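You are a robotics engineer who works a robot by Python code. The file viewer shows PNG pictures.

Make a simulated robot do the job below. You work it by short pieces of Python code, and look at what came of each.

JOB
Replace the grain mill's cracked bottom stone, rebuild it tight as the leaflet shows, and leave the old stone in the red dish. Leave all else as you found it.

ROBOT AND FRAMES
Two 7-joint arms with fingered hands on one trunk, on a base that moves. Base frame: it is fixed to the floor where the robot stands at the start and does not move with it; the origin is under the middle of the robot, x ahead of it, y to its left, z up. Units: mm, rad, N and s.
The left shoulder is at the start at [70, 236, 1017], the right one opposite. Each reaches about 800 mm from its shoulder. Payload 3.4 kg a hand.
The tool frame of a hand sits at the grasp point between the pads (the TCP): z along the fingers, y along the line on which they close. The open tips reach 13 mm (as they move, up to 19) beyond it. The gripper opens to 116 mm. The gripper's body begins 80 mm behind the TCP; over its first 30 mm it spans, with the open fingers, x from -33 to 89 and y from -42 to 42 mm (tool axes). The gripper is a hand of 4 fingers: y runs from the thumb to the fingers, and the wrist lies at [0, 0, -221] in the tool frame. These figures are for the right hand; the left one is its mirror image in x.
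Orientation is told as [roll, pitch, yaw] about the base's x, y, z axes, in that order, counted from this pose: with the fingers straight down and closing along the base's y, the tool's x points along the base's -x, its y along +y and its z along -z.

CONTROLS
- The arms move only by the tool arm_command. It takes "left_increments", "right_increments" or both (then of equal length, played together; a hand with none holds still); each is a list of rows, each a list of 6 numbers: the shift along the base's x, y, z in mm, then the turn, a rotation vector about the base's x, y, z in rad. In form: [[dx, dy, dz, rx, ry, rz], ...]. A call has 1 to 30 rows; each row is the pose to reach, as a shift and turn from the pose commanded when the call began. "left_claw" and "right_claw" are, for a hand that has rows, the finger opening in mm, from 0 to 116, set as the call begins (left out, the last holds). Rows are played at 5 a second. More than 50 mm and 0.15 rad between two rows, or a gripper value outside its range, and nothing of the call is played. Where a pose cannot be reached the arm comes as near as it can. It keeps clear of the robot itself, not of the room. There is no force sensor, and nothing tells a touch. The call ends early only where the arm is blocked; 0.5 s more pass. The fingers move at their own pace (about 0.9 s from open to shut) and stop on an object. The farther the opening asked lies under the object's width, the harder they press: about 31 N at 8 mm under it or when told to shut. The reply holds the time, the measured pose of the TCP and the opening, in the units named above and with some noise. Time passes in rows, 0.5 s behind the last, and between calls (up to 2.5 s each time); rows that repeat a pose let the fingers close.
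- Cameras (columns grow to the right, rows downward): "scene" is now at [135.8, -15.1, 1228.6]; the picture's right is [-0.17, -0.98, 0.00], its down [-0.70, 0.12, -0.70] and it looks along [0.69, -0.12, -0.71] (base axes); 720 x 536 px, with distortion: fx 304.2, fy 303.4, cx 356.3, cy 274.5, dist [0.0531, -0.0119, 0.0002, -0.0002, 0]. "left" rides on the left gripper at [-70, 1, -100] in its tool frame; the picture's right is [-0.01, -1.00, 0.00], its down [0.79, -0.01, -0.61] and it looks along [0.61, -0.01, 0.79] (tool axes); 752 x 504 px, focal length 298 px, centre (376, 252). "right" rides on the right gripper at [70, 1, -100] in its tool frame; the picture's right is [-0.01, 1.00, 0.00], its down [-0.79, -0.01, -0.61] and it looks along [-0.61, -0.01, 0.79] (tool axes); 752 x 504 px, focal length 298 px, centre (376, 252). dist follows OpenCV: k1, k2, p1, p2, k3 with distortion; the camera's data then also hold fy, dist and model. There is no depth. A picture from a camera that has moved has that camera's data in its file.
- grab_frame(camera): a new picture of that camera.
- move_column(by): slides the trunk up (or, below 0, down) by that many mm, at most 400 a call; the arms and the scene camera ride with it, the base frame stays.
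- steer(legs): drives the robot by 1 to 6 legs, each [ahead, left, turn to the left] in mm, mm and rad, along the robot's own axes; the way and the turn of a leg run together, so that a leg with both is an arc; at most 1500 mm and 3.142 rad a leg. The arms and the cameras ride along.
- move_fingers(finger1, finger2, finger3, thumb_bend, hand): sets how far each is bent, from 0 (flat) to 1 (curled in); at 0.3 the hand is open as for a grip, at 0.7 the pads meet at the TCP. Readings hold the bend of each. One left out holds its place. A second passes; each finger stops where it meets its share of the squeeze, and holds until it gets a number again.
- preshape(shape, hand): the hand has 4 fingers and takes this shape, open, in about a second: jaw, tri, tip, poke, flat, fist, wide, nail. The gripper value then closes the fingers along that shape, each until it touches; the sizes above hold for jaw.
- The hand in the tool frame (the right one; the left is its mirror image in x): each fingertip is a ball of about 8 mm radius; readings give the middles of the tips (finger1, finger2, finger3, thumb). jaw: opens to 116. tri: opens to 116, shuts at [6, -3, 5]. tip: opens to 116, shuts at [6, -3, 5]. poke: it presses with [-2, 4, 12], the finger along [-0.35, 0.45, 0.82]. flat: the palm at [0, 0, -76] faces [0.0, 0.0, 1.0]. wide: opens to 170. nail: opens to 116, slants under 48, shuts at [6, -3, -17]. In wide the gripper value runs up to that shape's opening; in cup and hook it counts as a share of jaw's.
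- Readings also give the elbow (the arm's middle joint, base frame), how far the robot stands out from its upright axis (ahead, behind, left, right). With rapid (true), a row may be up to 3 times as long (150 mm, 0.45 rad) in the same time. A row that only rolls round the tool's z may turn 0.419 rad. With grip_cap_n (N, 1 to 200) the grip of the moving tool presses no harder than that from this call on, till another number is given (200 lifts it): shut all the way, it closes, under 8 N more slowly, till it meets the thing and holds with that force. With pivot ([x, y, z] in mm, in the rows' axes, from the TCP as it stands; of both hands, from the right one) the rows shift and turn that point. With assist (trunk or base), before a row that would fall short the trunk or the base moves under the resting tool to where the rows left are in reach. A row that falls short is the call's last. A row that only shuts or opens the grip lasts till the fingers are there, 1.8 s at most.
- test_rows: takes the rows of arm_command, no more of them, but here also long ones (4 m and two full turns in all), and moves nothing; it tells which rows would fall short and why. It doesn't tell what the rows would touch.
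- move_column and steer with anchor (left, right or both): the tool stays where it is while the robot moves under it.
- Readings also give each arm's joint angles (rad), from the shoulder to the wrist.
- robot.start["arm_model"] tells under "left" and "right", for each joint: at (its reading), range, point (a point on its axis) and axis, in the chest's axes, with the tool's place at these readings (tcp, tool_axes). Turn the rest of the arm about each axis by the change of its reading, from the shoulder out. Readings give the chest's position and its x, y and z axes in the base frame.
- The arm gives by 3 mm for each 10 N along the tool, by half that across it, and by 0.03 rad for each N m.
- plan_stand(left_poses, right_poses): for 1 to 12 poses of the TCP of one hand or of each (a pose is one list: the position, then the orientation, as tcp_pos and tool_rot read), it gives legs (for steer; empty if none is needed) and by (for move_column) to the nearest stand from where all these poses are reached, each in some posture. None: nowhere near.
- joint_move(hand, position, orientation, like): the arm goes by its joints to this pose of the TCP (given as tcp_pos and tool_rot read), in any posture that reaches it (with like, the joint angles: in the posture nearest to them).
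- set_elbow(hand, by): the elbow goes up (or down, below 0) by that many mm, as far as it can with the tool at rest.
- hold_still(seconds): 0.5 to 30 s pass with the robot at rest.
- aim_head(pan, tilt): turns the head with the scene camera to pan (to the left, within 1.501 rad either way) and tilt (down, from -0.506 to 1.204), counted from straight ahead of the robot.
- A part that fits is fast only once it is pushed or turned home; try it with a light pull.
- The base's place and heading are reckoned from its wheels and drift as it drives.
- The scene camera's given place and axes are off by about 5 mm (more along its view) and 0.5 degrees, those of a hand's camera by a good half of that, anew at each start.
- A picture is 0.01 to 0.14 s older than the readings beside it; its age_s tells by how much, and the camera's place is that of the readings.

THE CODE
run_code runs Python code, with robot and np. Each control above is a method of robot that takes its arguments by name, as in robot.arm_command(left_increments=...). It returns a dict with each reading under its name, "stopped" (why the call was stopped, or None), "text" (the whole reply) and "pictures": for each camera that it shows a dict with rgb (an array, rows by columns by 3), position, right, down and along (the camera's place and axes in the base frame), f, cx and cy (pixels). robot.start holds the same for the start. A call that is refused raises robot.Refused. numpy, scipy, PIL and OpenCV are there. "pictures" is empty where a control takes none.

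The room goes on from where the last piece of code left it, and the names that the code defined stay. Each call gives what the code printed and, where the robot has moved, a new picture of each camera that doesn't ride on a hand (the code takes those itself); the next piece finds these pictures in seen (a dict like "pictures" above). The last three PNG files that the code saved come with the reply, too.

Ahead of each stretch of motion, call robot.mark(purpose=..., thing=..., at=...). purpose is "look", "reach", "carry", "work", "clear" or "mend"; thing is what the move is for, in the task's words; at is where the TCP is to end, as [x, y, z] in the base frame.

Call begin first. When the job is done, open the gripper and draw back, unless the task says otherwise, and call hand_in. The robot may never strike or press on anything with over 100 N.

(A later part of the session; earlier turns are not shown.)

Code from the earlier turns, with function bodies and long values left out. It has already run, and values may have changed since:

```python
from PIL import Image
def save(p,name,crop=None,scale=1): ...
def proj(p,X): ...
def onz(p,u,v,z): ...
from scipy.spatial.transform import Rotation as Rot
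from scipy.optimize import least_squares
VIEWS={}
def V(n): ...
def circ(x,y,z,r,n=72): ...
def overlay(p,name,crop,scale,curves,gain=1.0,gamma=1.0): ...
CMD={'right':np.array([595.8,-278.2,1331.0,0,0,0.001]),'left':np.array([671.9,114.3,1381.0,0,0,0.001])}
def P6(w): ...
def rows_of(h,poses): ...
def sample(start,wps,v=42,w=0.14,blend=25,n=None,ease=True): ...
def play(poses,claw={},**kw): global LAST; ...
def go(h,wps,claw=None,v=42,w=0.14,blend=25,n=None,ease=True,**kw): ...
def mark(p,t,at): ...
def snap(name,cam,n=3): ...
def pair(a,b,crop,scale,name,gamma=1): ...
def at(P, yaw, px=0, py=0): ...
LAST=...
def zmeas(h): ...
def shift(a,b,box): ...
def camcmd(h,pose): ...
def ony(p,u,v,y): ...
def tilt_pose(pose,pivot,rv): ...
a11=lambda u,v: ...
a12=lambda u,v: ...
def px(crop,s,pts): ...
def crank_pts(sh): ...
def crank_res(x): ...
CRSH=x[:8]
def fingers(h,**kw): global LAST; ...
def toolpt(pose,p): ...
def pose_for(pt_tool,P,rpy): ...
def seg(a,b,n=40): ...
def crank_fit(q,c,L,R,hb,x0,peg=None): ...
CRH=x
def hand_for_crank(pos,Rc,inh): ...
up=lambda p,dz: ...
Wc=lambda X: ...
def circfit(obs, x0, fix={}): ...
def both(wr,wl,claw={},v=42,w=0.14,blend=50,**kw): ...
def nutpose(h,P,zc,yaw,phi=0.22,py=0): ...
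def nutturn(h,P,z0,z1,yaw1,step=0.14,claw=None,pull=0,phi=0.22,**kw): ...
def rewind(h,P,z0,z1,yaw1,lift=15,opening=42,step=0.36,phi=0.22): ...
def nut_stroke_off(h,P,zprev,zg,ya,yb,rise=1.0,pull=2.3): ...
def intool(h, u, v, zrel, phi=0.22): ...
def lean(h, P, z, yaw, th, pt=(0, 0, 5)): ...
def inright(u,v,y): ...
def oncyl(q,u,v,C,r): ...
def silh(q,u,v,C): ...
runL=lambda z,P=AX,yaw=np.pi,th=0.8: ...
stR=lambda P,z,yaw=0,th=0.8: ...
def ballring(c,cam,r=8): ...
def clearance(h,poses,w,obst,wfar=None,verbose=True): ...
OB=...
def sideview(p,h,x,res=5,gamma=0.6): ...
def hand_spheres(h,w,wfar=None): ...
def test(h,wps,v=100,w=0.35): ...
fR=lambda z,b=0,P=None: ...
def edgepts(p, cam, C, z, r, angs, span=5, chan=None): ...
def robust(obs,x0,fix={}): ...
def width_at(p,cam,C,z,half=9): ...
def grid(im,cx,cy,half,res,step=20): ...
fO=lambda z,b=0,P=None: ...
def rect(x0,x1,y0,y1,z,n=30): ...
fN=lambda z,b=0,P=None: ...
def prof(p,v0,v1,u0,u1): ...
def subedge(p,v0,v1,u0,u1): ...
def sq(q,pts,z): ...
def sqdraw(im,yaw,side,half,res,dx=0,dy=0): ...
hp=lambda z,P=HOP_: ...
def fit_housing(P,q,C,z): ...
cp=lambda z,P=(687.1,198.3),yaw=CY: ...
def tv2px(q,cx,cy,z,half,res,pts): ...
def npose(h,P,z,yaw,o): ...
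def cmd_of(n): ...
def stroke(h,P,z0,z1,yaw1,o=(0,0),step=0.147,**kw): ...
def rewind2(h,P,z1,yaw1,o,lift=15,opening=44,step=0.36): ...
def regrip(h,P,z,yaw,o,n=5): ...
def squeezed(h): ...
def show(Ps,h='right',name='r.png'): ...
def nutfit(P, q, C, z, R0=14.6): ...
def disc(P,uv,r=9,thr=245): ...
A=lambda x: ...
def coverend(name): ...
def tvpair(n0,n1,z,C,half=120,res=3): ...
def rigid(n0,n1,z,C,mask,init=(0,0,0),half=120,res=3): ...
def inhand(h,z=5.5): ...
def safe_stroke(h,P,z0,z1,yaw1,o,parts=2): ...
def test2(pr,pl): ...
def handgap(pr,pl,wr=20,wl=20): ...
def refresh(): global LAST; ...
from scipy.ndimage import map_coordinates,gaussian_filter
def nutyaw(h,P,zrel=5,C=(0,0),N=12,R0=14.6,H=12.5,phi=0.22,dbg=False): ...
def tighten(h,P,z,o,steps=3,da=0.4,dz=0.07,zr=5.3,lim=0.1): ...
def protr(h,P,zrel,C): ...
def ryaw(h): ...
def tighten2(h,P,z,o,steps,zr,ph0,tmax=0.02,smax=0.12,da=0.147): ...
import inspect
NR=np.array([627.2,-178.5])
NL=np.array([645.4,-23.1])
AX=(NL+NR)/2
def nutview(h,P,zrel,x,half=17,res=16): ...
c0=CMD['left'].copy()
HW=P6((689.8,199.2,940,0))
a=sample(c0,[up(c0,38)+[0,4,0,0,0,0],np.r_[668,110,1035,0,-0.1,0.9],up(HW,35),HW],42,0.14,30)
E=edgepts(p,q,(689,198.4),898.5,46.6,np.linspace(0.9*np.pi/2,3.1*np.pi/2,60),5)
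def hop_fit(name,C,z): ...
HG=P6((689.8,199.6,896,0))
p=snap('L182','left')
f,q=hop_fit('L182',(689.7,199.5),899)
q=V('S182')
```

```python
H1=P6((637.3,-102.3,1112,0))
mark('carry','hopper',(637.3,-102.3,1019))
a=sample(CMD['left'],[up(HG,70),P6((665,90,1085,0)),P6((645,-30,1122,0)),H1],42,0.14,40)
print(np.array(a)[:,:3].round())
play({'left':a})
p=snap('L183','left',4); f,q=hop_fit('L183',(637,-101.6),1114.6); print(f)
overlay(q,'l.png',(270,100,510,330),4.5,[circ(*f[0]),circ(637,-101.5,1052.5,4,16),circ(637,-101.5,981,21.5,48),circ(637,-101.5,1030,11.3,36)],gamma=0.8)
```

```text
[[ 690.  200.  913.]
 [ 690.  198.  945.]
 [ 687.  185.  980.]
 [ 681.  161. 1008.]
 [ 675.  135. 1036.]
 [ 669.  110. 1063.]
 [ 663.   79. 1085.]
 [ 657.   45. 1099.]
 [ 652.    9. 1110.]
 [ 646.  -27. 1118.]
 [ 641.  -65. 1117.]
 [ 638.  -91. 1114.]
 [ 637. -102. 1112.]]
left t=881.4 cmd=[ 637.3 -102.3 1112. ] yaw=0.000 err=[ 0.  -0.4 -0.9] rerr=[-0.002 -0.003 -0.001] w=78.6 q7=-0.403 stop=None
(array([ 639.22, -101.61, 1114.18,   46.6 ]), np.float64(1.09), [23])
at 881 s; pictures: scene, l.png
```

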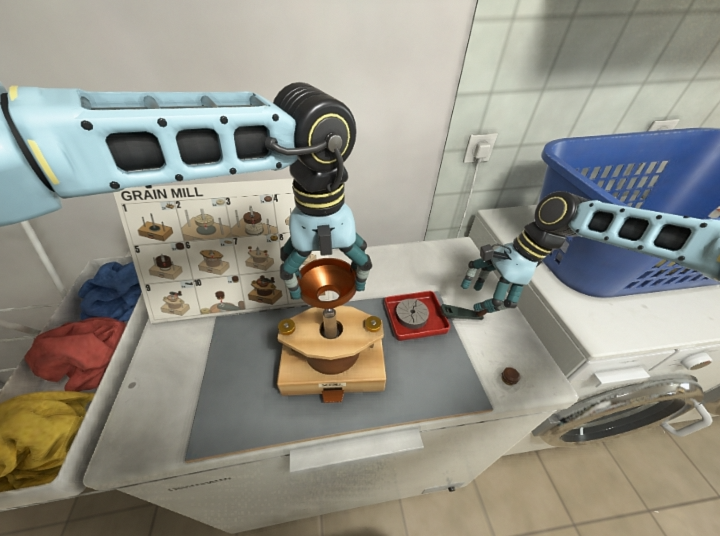

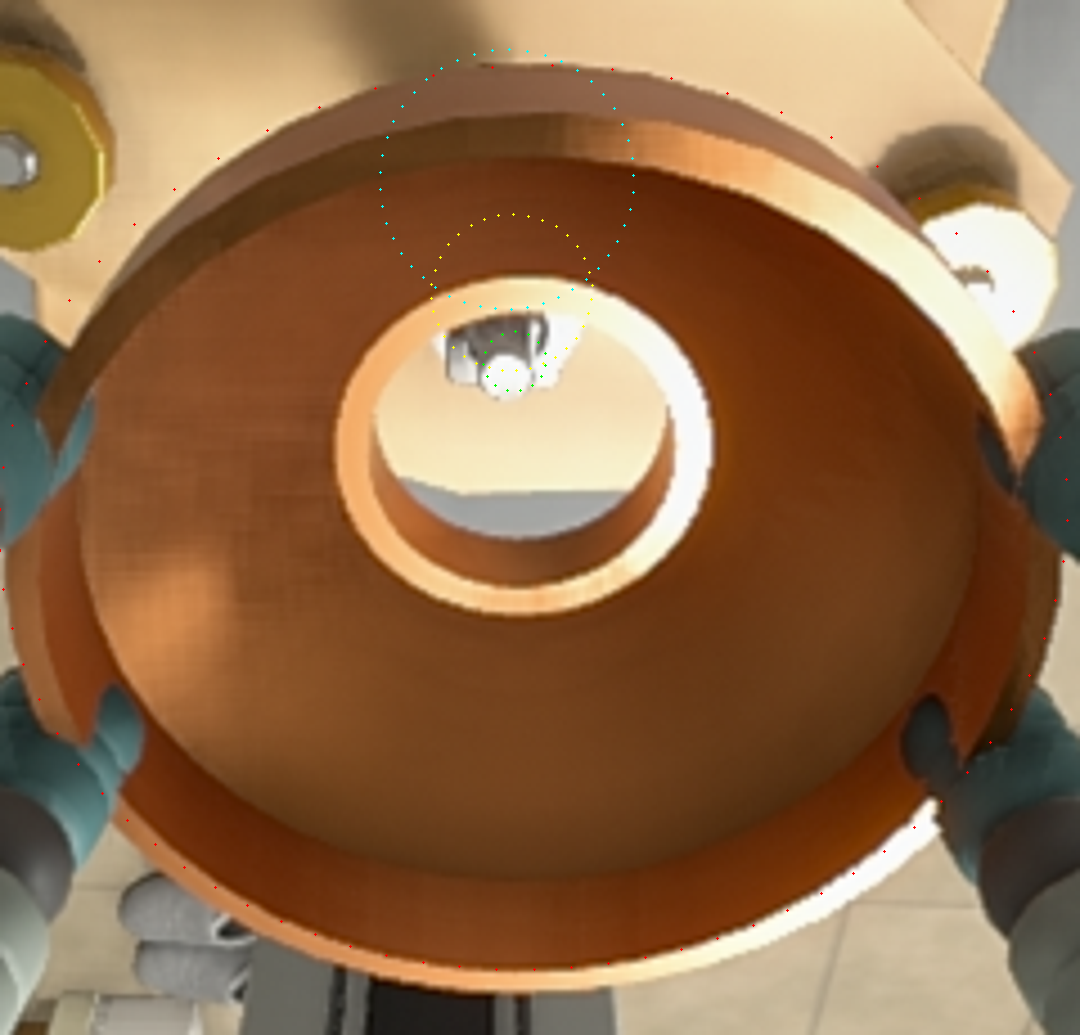

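```python
pair(VIEWS['L42'][0]['rgb'],VIEWS['L183'][0]['rgb'],'l.png',(250,90,530,330),2.8)
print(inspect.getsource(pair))
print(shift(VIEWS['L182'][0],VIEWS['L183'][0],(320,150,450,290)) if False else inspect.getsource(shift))
```

```text
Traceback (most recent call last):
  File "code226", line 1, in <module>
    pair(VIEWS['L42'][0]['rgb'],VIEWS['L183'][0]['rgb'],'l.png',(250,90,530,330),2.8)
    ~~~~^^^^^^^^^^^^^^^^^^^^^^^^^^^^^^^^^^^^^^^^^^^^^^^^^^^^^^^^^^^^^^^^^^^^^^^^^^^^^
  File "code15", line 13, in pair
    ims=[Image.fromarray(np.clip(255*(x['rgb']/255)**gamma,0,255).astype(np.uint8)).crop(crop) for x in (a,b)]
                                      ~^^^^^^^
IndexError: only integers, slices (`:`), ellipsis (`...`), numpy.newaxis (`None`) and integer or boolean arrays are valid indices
at 881 s; pictures: none, as the robot has not moved
```

```python
pair(VIEWS['L42'][0],VIEWS['L183'][0],'l.png',(250,90,530,330),2.8)
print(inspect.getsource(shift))
pair(VIEWS['L42'][0],VIEWS['L183'][0],'r.png',(350,160,420,220),10)
```

```text
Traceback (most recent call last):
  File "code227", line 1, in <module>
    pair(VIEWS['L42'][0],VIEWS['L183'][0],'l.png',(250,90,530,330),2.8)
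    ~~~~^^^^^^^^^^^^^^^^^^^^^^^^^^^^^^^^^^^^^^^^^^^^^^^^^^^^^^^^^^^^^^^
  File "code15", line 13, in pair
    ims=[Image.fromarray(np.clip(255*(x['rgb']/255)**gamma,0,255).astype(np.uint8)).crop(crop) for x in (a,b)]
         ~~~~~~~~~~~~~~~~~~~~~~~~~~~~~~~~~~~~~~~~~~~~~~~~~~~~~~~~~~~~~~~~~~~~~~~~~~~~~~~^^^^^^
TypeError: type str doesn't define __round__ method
at 881 s; pictures: none, as the robot has not moved
```

```python
def side(ns,crop,sc,name,g=0.9):
    ims=[Image.fromarray(np.clip(255*(VIEWS[n][0]['rgb']/255)**g,0,255).astype(np.uint8)).crop(crop) for n in ns]
    ims=[i.resize((int(i.width*sc),int(i.height*sc)),Image.BICUBIC) for i in ims]
    Image.fromarray(np.hstack([np.array(i) for i in ims])).save(name)
side(['L42','L183'],(250,90,530,330),2.6,'l.png'); side(['L42','L183'],(350,160,420,220),10,'r.png')
```

```text
at 881 s; pictures: l.png, r.png
```

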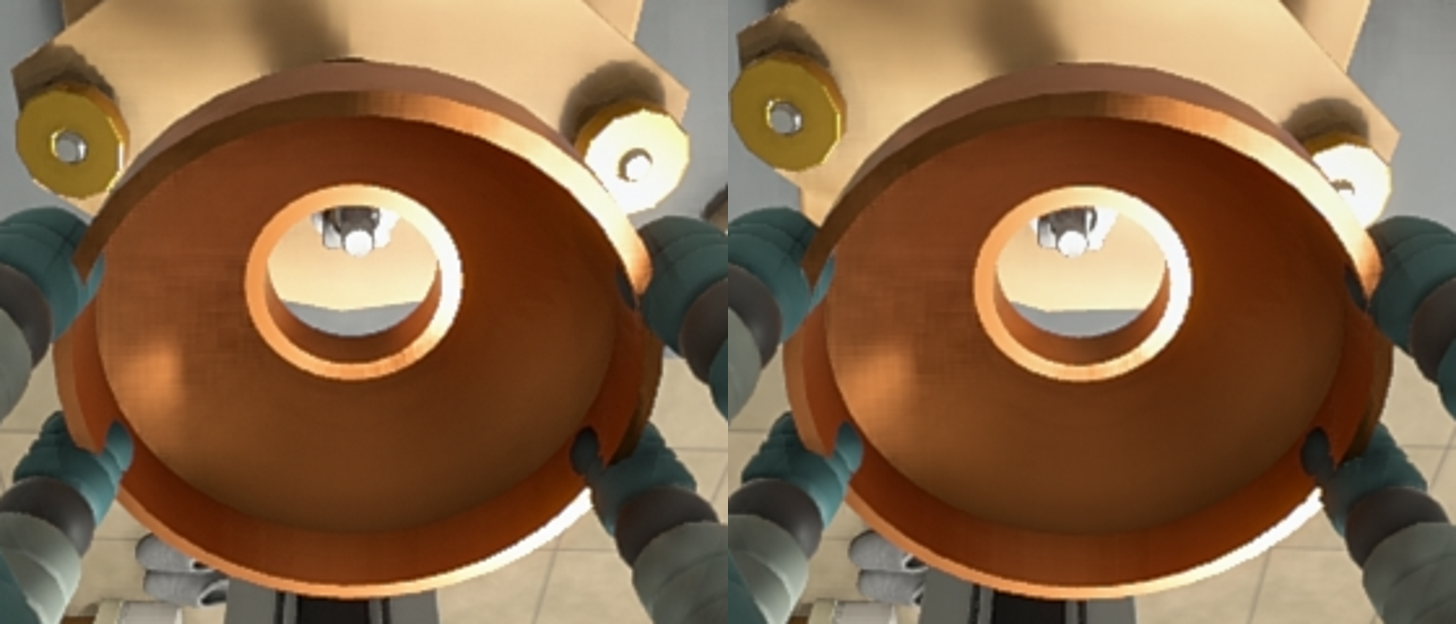

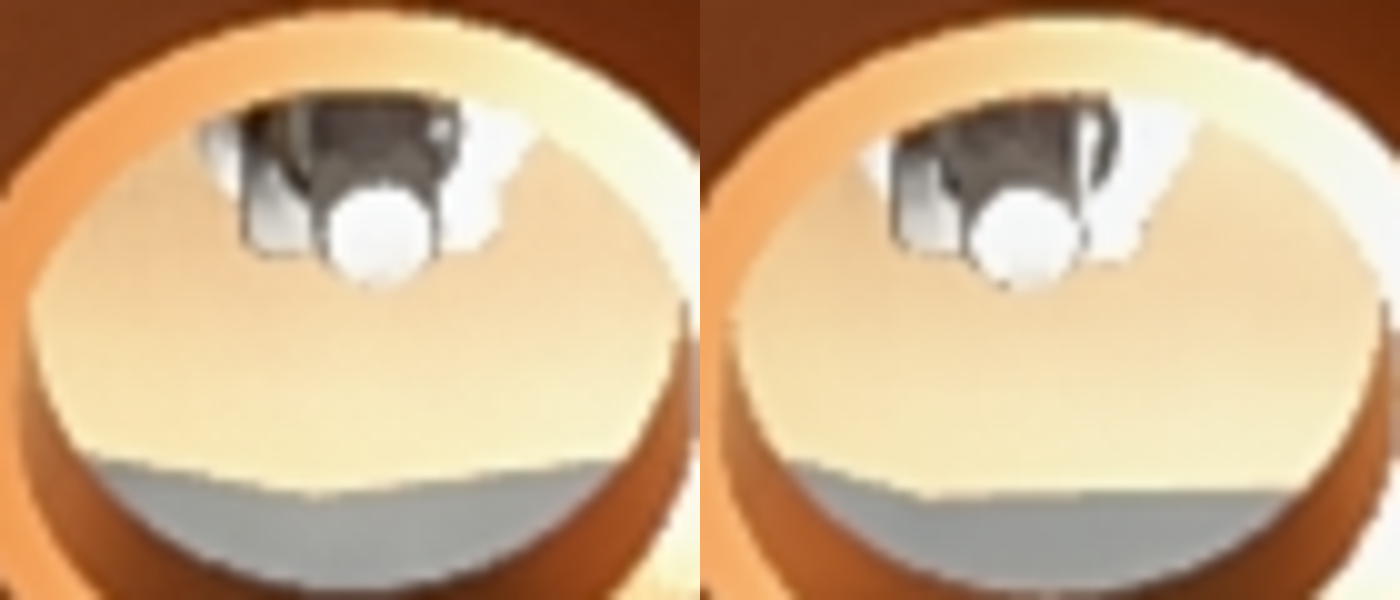

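```python
def lv(n): return dict(camcmd('left',cmd_of(n)),rgb=VIEWS[n][0]['rgb'])
for n,pts,st in (('L42',[(12,62),(688,98)],[(68,149),(637,168)]),('L183',[(10,33),(670,138)],[(57,119),(615,196)])):
    q=lv(n); X=np.array([onz(q,250+u/2.6-.5,90+v/2.6-.5,981)[:2] for u,v in pts]); Y=np.array([onz(q,250+u/2.6-.5,90+v/2.6-.5,998)[:2] for u,v in st])
    d=X[0]-X[1]; print(n,'corners',X.round(1).tolist(),X.mean(0).round(1),np.arctan2(-d[0],d[1]).round(3),'studs',Y.round(1).tolist(),Y.mean(0).round(1))
print(onz(lv('L42'),387.5,183.2,1052.5),onz(lv('L183'),382.1,183.4,1052.5))
q=V('S182'); S=VIEWS['S182'][0]
E=edgepts(S,q,(636.3,-102.5),981,21.5,np.r_[np.linspace(0.9,2*np.pi-0.9,50)],2.5); print('hole',robust([(q,E)],(636,-102,981,21.5),{'z':981}))
for N in (NL+[1,-1],NR):
    E=edgepts(S,q,N,995.5,14.3,np.linspace(-1.9,1.9,30),2.5); print('nut',robust([(q,E)],(N[0],N[1],995.5,14.3),{'z':995.5,'r':14.3}))
print('stud',[onz(q,270+u/9-.5,290+v/9-.5,998).round(1) for u,v in ((150,311),(937,284))])
```

```text
L42 corners [[664.9, 22.6], [657.6, -166.6]] [661.2 -72. ] -0.039 studs [[646.8, 6.0], [643.4, -150.4]] [645.1 -72.2]
L183 corners [[662.9, -9.6], [637.0, -197.2]] [ 650.  -103.4] -0.137 studs [[645.2, -23.6], [625.7, -178.7]] [ 635.4 -101.1]
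[ 644.8  -71.8 1052.5] [ 634.9 -100.5 1052.5]
hole (array([ 636.45, -101.93,  981.  ,   21.59]), np.float64(0.18), [48])
nut (array([647.5 , -23.88, 995.5 ,  14.3 ]), np.float64(0.12), [23])
nut (array([ 627.  , -178.04,  995.5 ,   14.3 ]), np.float64(0.12), [20])
stud [array([647.3, -23.5, 998. ]), array([ 626.8, -178.1,  998. ])]
at 881 s; pictures: none, as the robot has not moved
```

```python
H2=P6((635.4,-102.2,1023,0))
go('left',[P6((635.4,-101.8,1095,0)),P6((635.4,-101.8,1050,0)),H2],v=16,blend=10)
p=snap('L184','left',3); side(['L41','L184'],(200,50,580,350),1.9,'l.png')
print(shift(VIEWS['L183'][0],p,(300,230,470,320)))
```

```text
left t=883.3 cmd=[ 635.4 -102.2 1023. ] yaw=0.000 err=[0.3 1.2 0.3] rerr=[-0.    -0.003 -0.001] w=78.6 q7=-0.361 stop=None
(array([0.84, 0.42], dtype=float32), 0.524)
at 883 s; pictures: scene, l.png
```

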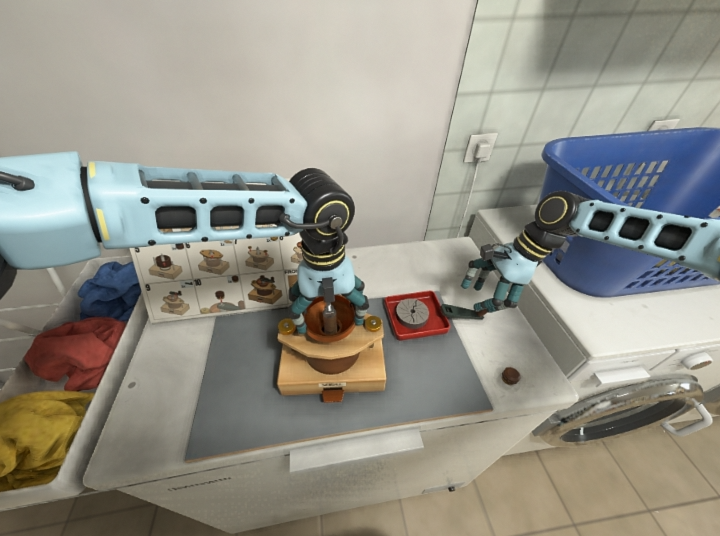

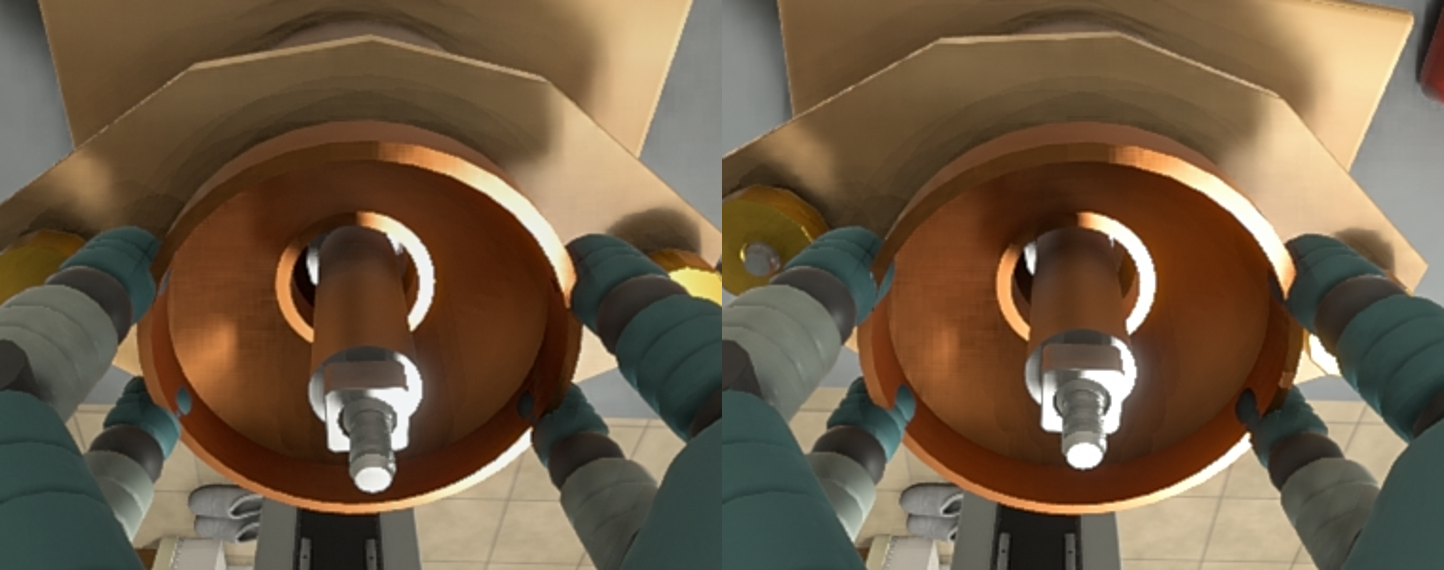

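```python
H3=P6((635.4,-102.4,1018,0))
go('left',[H3],v=3,ease=False)
p=snap('L185','left',3); side(['L41','L185'],(200,50,580,350),1.9,'l.png')
AX=np.array([636.6,-101.0])
LO=runL(1052,AX+135*np.array([np.cos(2.0),np.sin(2.0)]),2.0,0.72); print(LO)
OB.update(spindle=(AX[0],AX[1],4,1052.5),sleeve=(AX[0],AX[1],12,1040),hopper=(636,-102,47,1022))
a=sample(H3,[up(H3,52),np.r_[612,-20,1085,0,0.25,0.6],LO],42,0.14,30); print(len(a))
clearance('left',a,104,{k:OB[k] for k in ('spindle','sleeve','nutL','hopper')})
r_=robot.test_rows(left_increments=rows_of('left',a)); print(r_['text'].split('\n')[0])
```

```text
left t=884.0 cmd=[ 635.4 -102.4 1018. ] yaw=0.000 err=[-0.1  0.1 -0.5] rerr=[-0.002 -0.003 -0.001] w=78.6 q7=-0.358 stop=None
[ 584.9925   11.7644 1068.2873    0.        0.72      2.    ]
19
   spindle (19.8, 4, [19.0, -60.0, 5.0])
   sleeve (25.2, 3, [-19.0, -60.0, 5.0])
   nutL (27.1, 0, [-19.0, 60.0, 5.0])
   hopper (9.6, 0, [-19.0, 60.0, 5.0])
every row is in reach
at 884 s; pictures: scene, l.png
```

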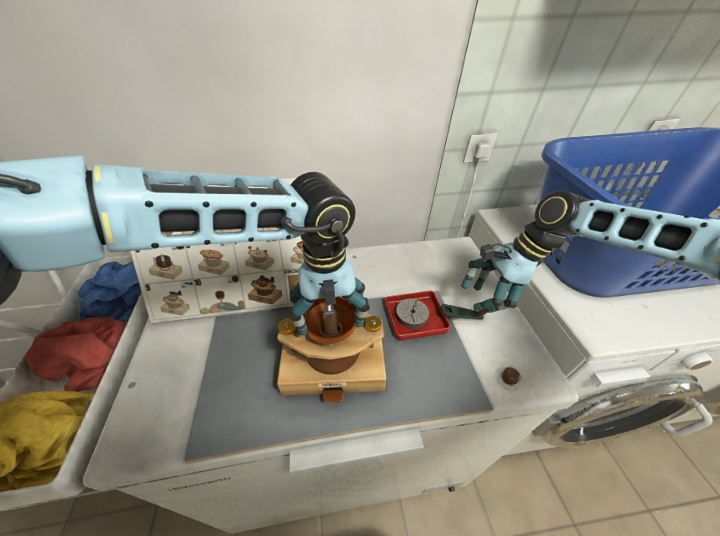

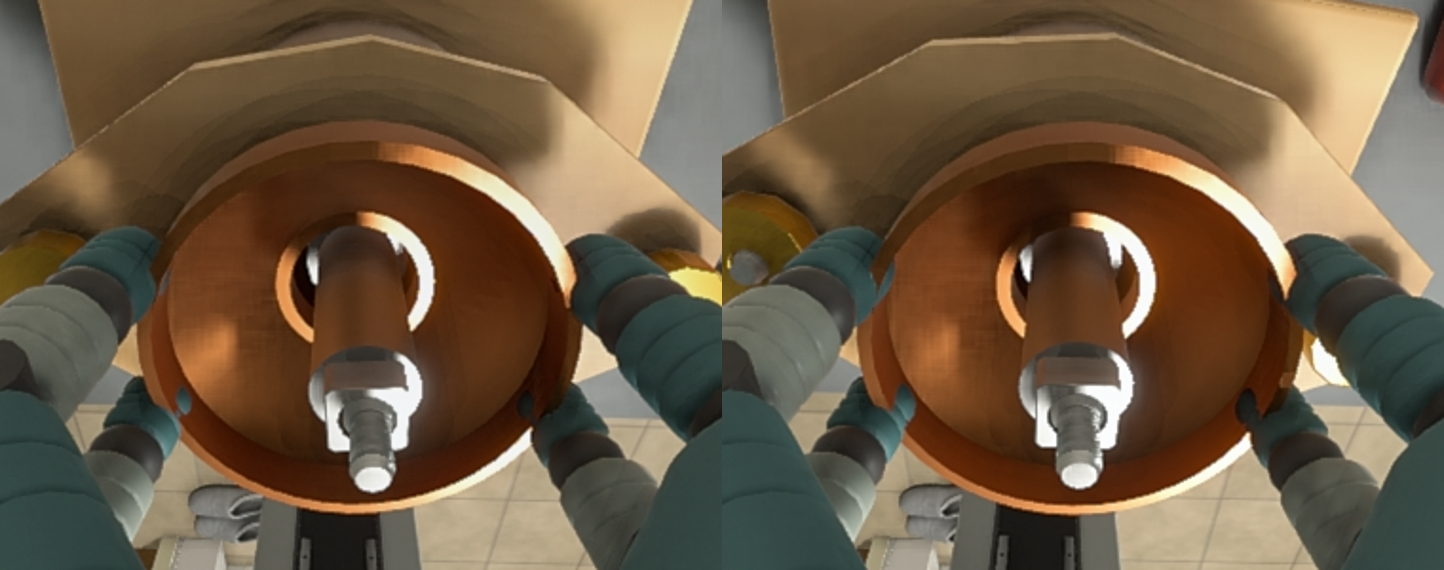

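```python
p=snap('R186','right',5)
save(np.clip(255*(p['rgb']/255)**0.75,0,255).astype(np.uint8),'r.png',(340,75,450,305),5)
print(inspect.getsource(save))
side(['R31','R32','R33'],(280,60,480,420),2.4,'l.png',0.8)
side(['R35','R37','R38'],(280,60,480,420),2.4,'s.png',0.8)
for n in ['R27','R28','R29','R30','R31','R32','R33','R34','R35','R36','R37','R38']: print(n,cmd_of(n).round(3))
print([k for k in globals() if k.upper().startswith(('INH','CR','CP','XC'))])
```

```text
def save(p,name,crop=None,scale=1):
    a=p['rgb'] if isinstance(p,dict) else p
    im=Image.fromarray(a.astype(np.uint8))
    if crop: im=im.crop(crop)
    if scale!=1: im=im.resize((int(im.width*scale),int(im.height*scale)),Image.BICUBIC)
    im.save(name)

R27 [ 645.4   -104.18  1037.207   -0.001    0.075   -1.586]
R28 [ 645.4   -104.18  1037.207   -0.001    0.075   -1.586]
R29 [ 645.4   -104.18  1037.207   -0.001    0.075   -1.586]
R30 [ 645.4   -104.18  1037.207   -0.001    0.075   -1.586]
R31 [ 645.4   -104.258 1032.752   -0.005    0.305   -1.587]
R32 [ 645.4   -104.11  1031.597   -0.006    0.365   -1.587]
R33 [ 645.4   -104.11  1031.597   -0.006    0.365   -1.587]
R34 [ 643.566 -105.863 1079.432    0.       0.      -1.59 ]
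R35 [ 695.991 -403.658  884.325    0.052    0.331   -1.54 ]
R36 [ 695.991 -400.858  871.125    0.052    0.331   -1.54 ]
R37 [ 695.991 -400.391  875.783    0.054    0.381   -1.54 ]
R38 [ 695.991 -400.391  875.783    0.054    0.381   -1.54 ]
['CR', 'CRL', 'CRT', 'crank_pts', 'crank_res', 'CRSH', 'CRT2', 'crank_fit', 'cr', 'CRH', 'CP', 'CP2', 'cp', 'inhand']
at 884 s; pictures: r.png, l.png, s.png
```

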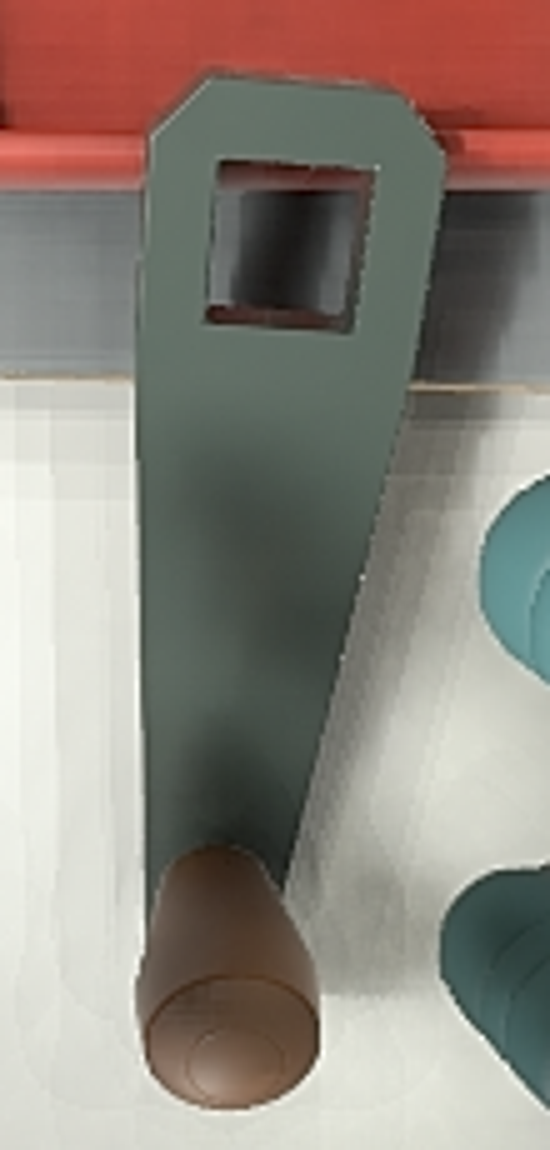

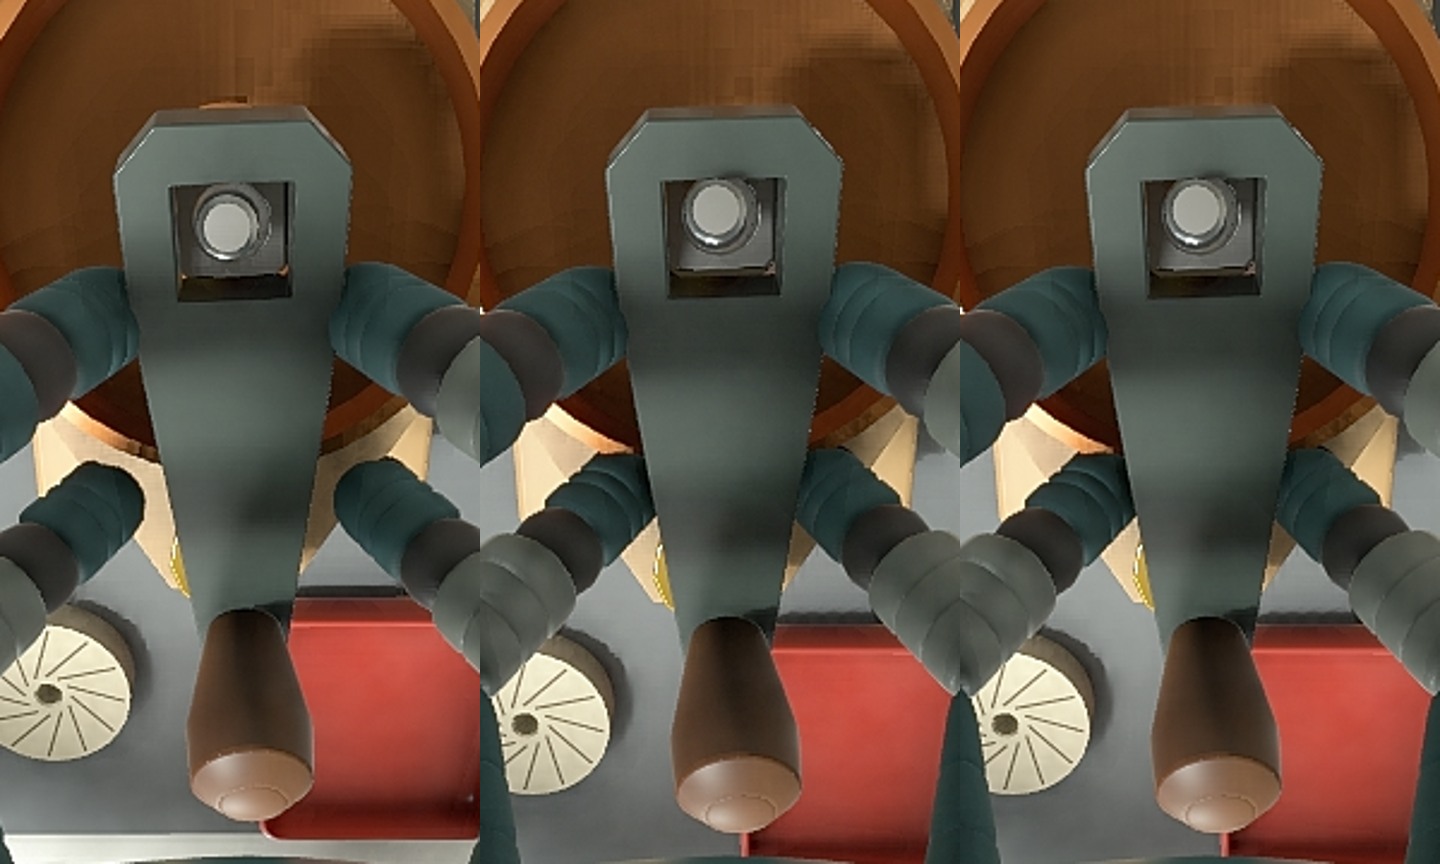

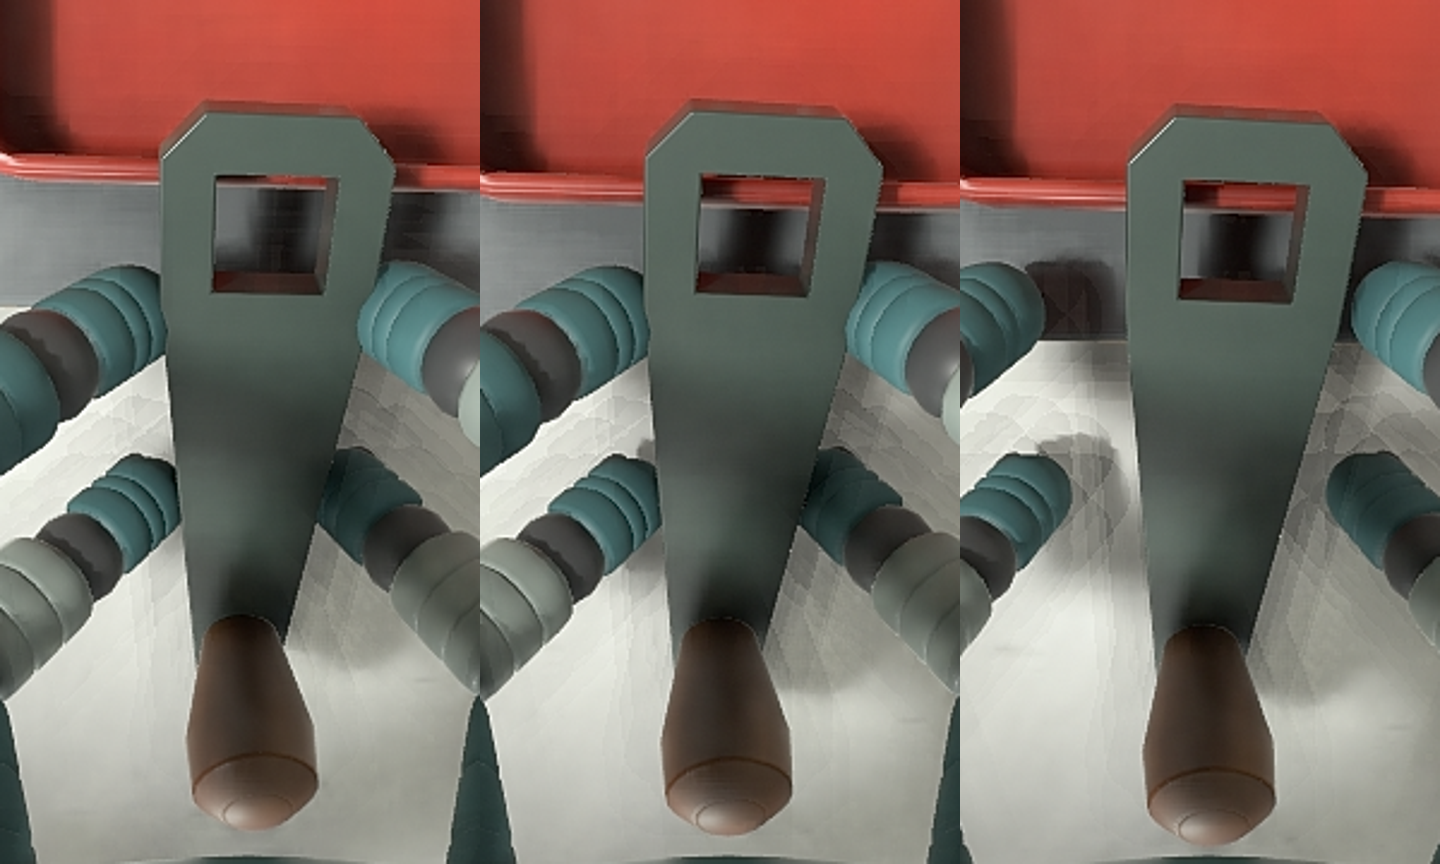

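```python
def rv(n): return dict(camcmd('right',cmd_of(n)),rgb=VIEWS[n][0]['rgb'])
Z=lambda pts,o=(340,75),s=5: np.array(pts,float)/s+np.array(o)-0.5
q=rv('R186')
c=Z([(210,80),(402,94),(444,152),(149,137),(218,160),(378,170),(356,334),(203,323)])
xf,cost=crank_fit(q,c,Z([(141,400),(144,600),(148,800)]),Z([(408,400),(358,600),(310,800)]),Z([(220,845)]),np.array([703,-370,890,0.35,0,0]),Z([(236,1068)]))
print(xf.round(3),cost)
def crank_edges():
    hw,hl,cw,cl,hs,w0,sl,ab=CRSH
    seg=[((-cw,hl),(cw,hl),5),((cw,hl),(hw,cl),3),((-cw,hl),(-hw,cl),3),((-hs,hs),(hs,hs),5),((hs,hs),(hs,-hs),5),((hs,-hs),(-hs,-hs),5),((-hs,-hs),(-hs,hs),5)]
    for s in (1,-1): seg.append(((s*(w0-sl*14),-14),(s*(w0-sl*72),-72),12))
    P=[];T=[]
    for a,b,n in seg:
        a=np.r_[a,0.];b=np.r_[b,0.]
        for t in np.linspace(0.15,0.85,n): P.append(a+(b-a)*t); T.append((b-a)/np.linalg.norm(b-a))
    return np.array(P),np.array(T)
def refine(q,x0,P,T,span=1.6,it=4,extra=None):
    im=np.stack([gaussian_filter(q['rgb'][:,:,k].astype(float),0.6) for k in range(3)],2); x=x0.copy()
    W=lambda x,X:Rot.from_rotvec(x[3:]).apply(X)+x[:3]
    for _ in range(it):
        u=proj(q,W(x,P)); t=proj(q,W(x,P+0.1*T))-u; n=np.c_[-t[:,1],t[:,0]]; n/=np.linalg.norm(n,axis=1)[:,None]
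        s=np.arange(-span,span+.01,0.1); pts=u[:,None]+s[None,:,None]*n[:,None]
        pr=np.stack([map_coordinates(im[:,:,k],[pts[...,1],pts[...,0]],order=3) for k in range(3)],-1)
        g=np.linalg.norm(np.gradient(pr,axis=1),axis=2); j=g.argmax(1); ok=(j>1)&(j<len(s)-2)
        tg=pts[np.arange(len(P)),j]
        f=lambda x:np.r_[(((proj(q,W(x,P))-tg)*n).sum(1))[ok],extra(x) if extra else []]
        so=least_squares(f,x,loss='soft_l1',f_scale=0.3); x=so.x
    return x,ok.sum(),np.median(np.abs(so.fun))
CP_,CT_=crank_edges()
pegx=lambda q,uv:(lambda x:(proj(q,Rot.from_rotvec(x[3:]).apply([[0,-83,PEGH]])+x[:3])-uv).ravel()*1.0)
xr,n,e=refine(q,xf,CP_,CT_); print(xr.round(3),n,e)
Wc=lambda x,X:Rot.from_rotvec(x[3:]).apply(X)+x[:3]
for x in (xf,xr): print('peg end',Wc(x,[[0,-83,-8],[0,-92,-8],[0,-83,35]]).round(1).tolist())
overlay(q,'r.png',(340,75,450,305),5,[Wc(xr,CP_),Wc(xr,[[0,-83,z] for z in range(0,45,5)])],gamma=0.75)
qs=V('S182'); overlay(qs,'s.png',(420,285,510,335),12,[Wc(xr,CP_),Wc(xr,[[0,-83,z] for z in range(0,45,5)])],gamma=0.75)
```

```text
[ 706.09  -378.377  892.918    0.353   -0.003   -0.058] 6.8440143575755785
[ 705.956 -378.593  894.858    0.347    0.079   -0.054] 55 0.19696723516488426
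peg end [[701.5, -453.4, 856.7], [701.0, -461.8, 853.6], [700.9, -468.2, 897.1]]
peg end [[699.9, -453.8, 859.4], [699.3, -462.3, 856.3], [702.8, -468.5, 899.7]]
at 884 s; pictures: r.png, s.png
```

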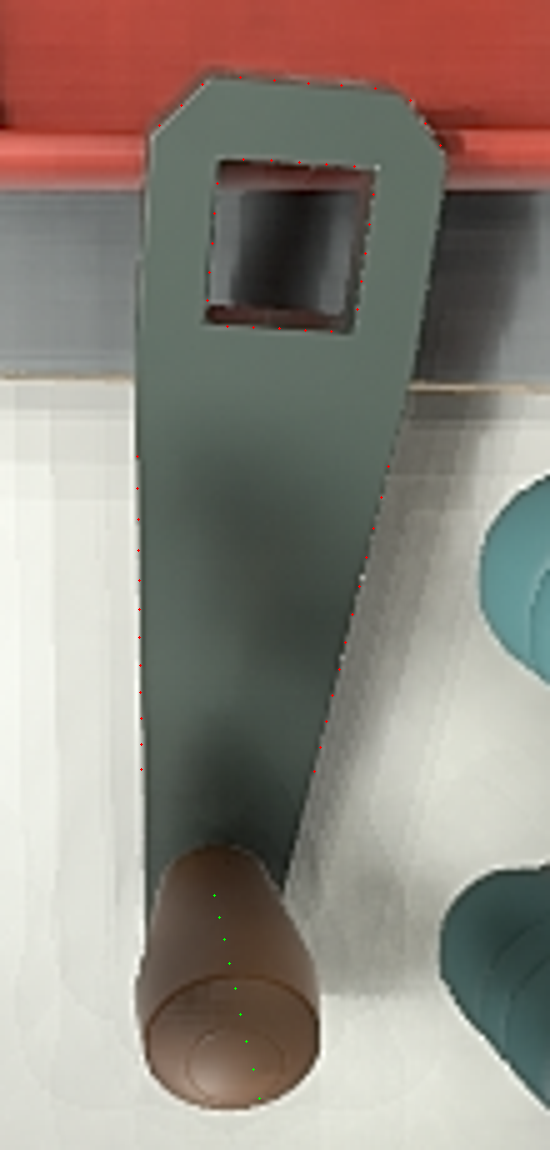

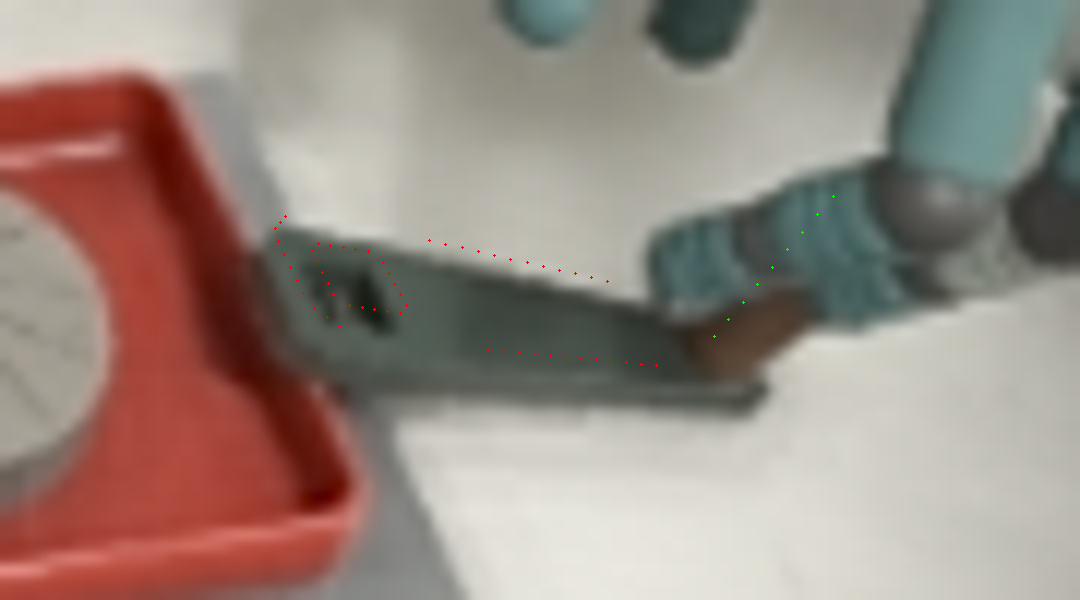

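```python
def crank_manual(n,c,L,R,hb,pg,x0,o,s):
    q=rv(n); Zz=lambda p:Z(p,o,s)
    return crank_fit(q,Zz(c),Zz(L),Zz(R),Zz([hb]),np.array(x0),Zz([pg]))
def inh_of(x,pose):
    Rh=Rot.from_euler('xyz',pose[3:])*Rot.from_euler('z',np.pi/2)
    return np.r_[Rh.inv().apply(x[:3]-pose[:3]),(Rh.inv()*Rot.from_rotvec(x[3:])).as_rotvec()]
x38,c38=crank_manual('R38',[(1177,117),(1329,123),(1367,173),(1129,165),(1183,180),(1309,185),(1293,304),(1177,299)],[(1130,360),(1140,480),(1151,600)],[(1333,360),(1302,480),(1268,580)],(1207,626),(1211,824),[703,-372,890,.35,0,0],(280-960/2.4,60),2.4)
print(x38.round(3),c38,inh_of(x38,cmd_of('R38')).round(3),Wc(x38,[[0,-92,-8]]))
x37,c37=crank_manual('R37',[(694,112),(845,117),(883,165),(646,160),(701,175),(825,179),(810,297),(694,294)],[(651,360),(660,480),(671,600)],[(835,400),(812,480),(784,580)],(724,618),(729,815),[703,-372,890,.35,0,0],(280-480/2.4,60),2.4)
print(x37.round(3),c37,inh_of(x37,cmd_of('R37')).round(3))
cc,LL,RR,hh=crank_pts(CRSH)
# refit R186 with end contact as in R38
zend=Wc(x38,[[0,-92,-8]])[0,2]
q=rv('R186')
def res(x):
    out=[(proj(q,Wc(x,cc))-c).ravel()/.5,(proj(q,Wc(x,hh))-Z([(220,845)])).ravel()/.7,[(Wc(x,[[0,-92,-8]])[0,2]-zend)/.3,(x[2]-x38[2])/.7]]
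    for d,E in ((Z([(141,400),(144,600),(148,800)]),LL),(Z([(408,400),(358,600),(310,800)]),RR),(Z([(236,1068)]),np.array([[0,-83,0],[0,-83,35.]]))):
        e=proj(q,Wc(x,E)); t=e[1]-e[0]; nn=np.array([-t[1],t[0]])/np.linalg.norm(t); out.append((d-e[0])@nn/.5)
    return np.concatenate(out)
xc=least_squares(res,xf).x; print(xc.round(3))
print(CRH)
```

```text
[ 701.467 -370.846  891.994    0.352   -0.019   -0.039] 20.91855369592349 [ 6.606 33.284  3.773 -0.031  0.017 -0.063] [[ 698.4568 -454.3964  852.7743]]
[ 701.171 -369.975  890.581    0.359   -0.016   -0.038] 19.27825783297491 [ 6.249 33.574  2.151 -0.024  0.019 -0.063]
[ 706.165 -378.271  892.262    0.354   -0.004   -0.058]
[ 5.0034 33.9634  2.6818 -0.0125  0.036  -0.0476]
at 884 s; pictures: none, as the robot has not moved
```

```python
INH=np.array([0,34,3.0,0,0,0.])
CG=hand_for_crank(xc[:3],Rot.from_rotvec(xc[3:]),INH); print(CG, CMD['right'])
pre=CG.copy(); pre[:3]=toolpt(CG,[0,0,-30])
ar=sample(CMD['right'],[pre,CG],12,0.14,15); print(len(ar))
for p_ in ([19,30,5],[19,-30,5],[-19,30,5],[-19,-30,5]): print(toolpt(CG,p_).round(1))
al=sample(H3,[up(H3,56),np.r_[612,-20,1090,0,0.25,0.6],LO],42,0.14,30)
mark('clear','hopper',LO)
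play({'left':[H3]*2},{'left':106})
p=snap('L187','left',2); print(hop_fit('L187',(635,-102),1021.3)[0])
mark('reach','crank',CG)
ar=[CMD['right'].copy()]*(len(al)-len(ar))+ar
play({'left':al,'right':ar})
p=snap('R187','right',3); save(p,'r.png',(200,40,560,440),2.4)
l=snap('L188','left',3); save(l,'l.png',None,1.5)
```

```text
[ 704.2888 -409.0654  877.6605   -0.0072    0.354    -1.6309] [ 692.8275 -428.3676  945.2979    0.0538    0.3812   -1.5396]
8
[ 735.4 -391.3  879.4]
[ 675.5 -387.8  879.8]
[ 733.2 -426.9  866.2]
[ 673.3 -423.4  866.6]
left t=885.4 cmd=[ 635.4 -102.4 1018. ] yaw=0.000 err=[ 0.8 -0.6  0.5] rerr=[-0.002 -0.003 -0.001] w=106.6 q7=-0.36 stop=None
(array([ 637.42, -101.7 , 1021.15,   46.6 ]), np.float64(0.91), [20])
left t=890.3 cmd=[ 585.    11.8 1068.3] yaw=2.000 err=[ 0.4  1.1 -0.1] rerr=[-0.005  0.004 -0.004] w=106.4 q7=1.506 stop=None
right t=890.3 cmd=[ 704.3 -409.1  877.7] yaw=-1.631 err=[-0.6 -0.6 -0.4] rerr=[-0.     0.001 -0.001] w=44.2 q7=0.054 stop=None
at 890 s; pictures: scene, r.png, l.png
```

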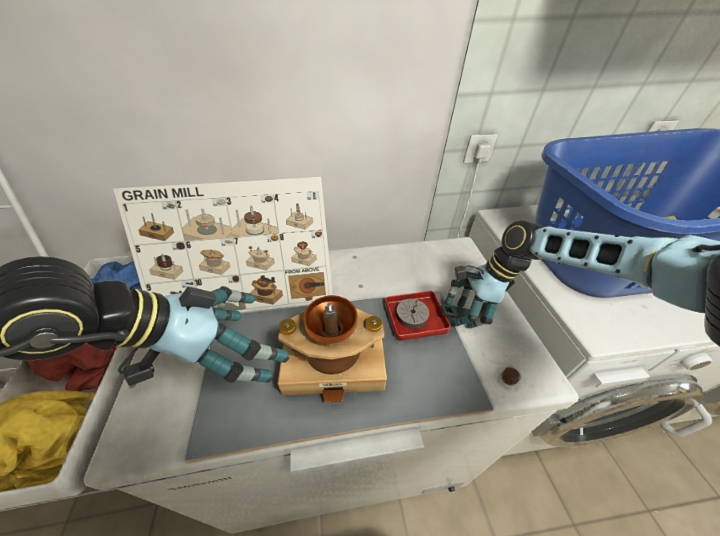

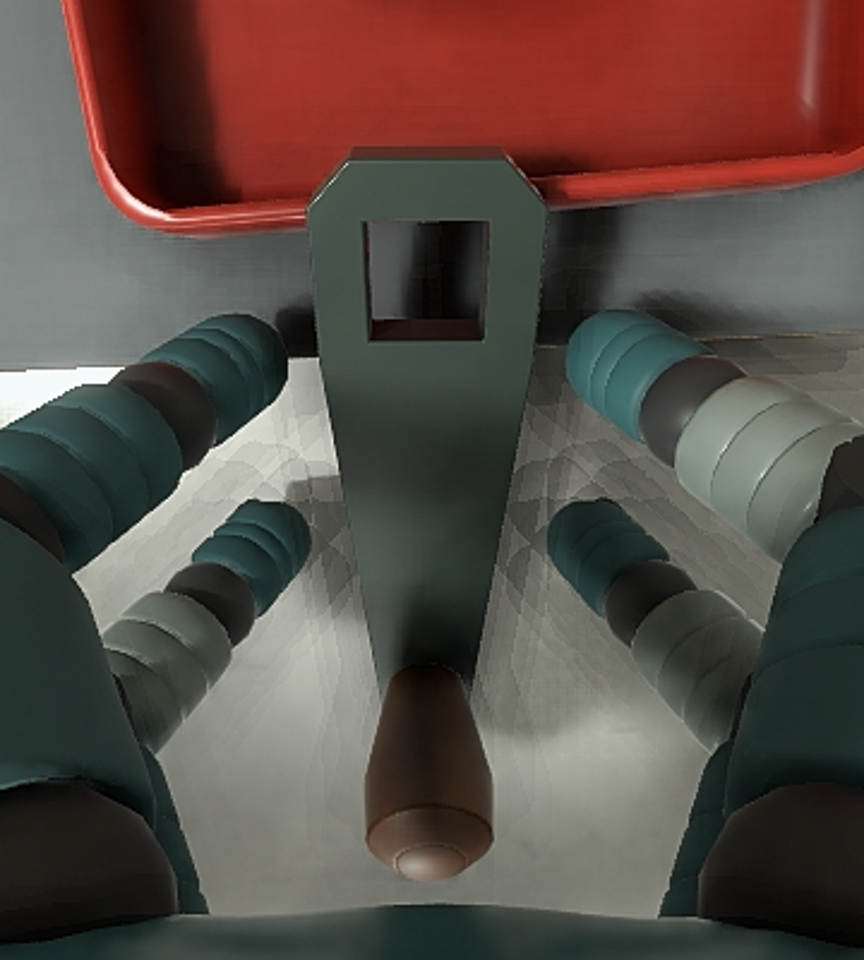

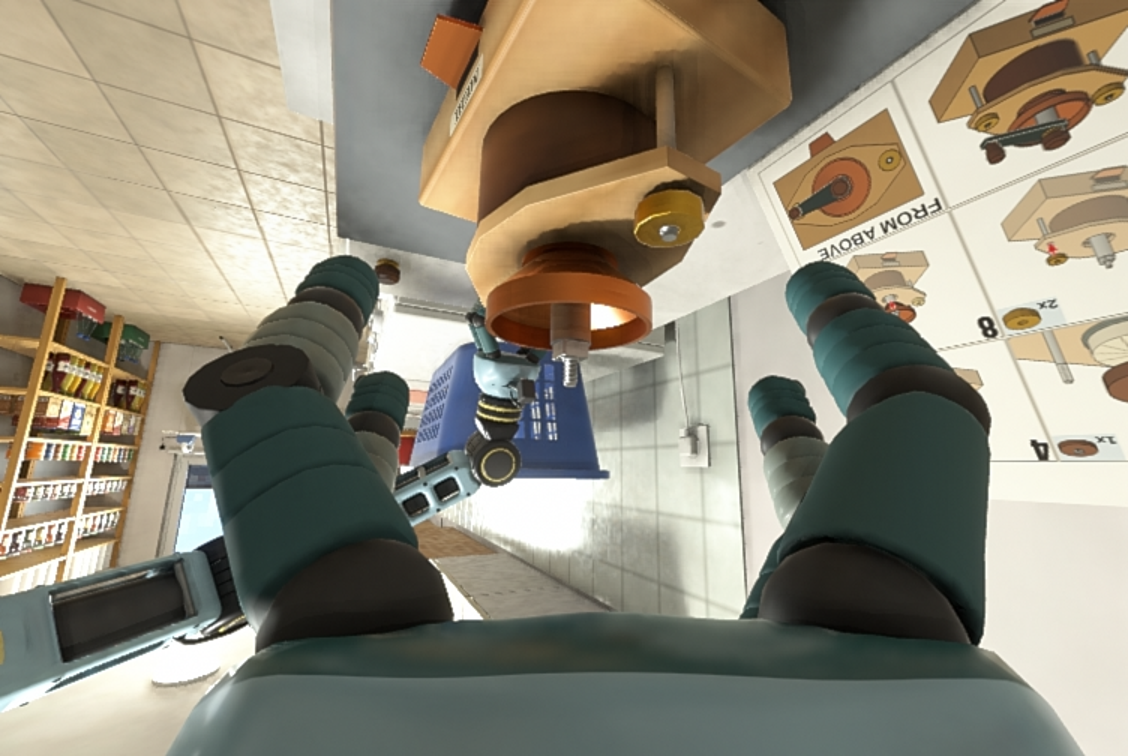

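```python
x187,c187=crank_manual('R187',[(352,161),(503,160),(548,207),(307,210),(362,220),(490,220),(486,340),(370,341)],[(326,400),(345,500),(364,600)],[(526,400),(508,500),(490,600)],(427,663),(428,862),xc,(200,40),2.4)
print(x187.round(3),c187,inh_of(x187,CG).round(3))
mark('reach','crank',CG)
play({'right':[CG]*7},{'right':0},grip_cap_n=20)
print(np.array(LAST['right_fingertips']))
p=snap('R189','right',3); save(p,'r.png',(200,40,560,440),2.4)
```

```text
[ 706.557 -378.003  891.764    0.336   -0.002   -0.067] 13.471191734893406 [ 0.379 34.101  2.435 -0.019 -0.    -0.009]
right t=892.5 cmd=[ 704.3 -409.1  877.7] yaw=-1.631 err=[-0.6 -0.7 -0.6] rerr=[-0.     0.001 -0.001] w=25.9 q7=0.052 stop=None
[[ 19.6  21.1   4.2]
 [-19.1  17.7   3.6]
 [-18.4 -17.2   3.8]
 [ 19.  -20.5   3.2]]
at 893 s; pictures: scene, r.png
```

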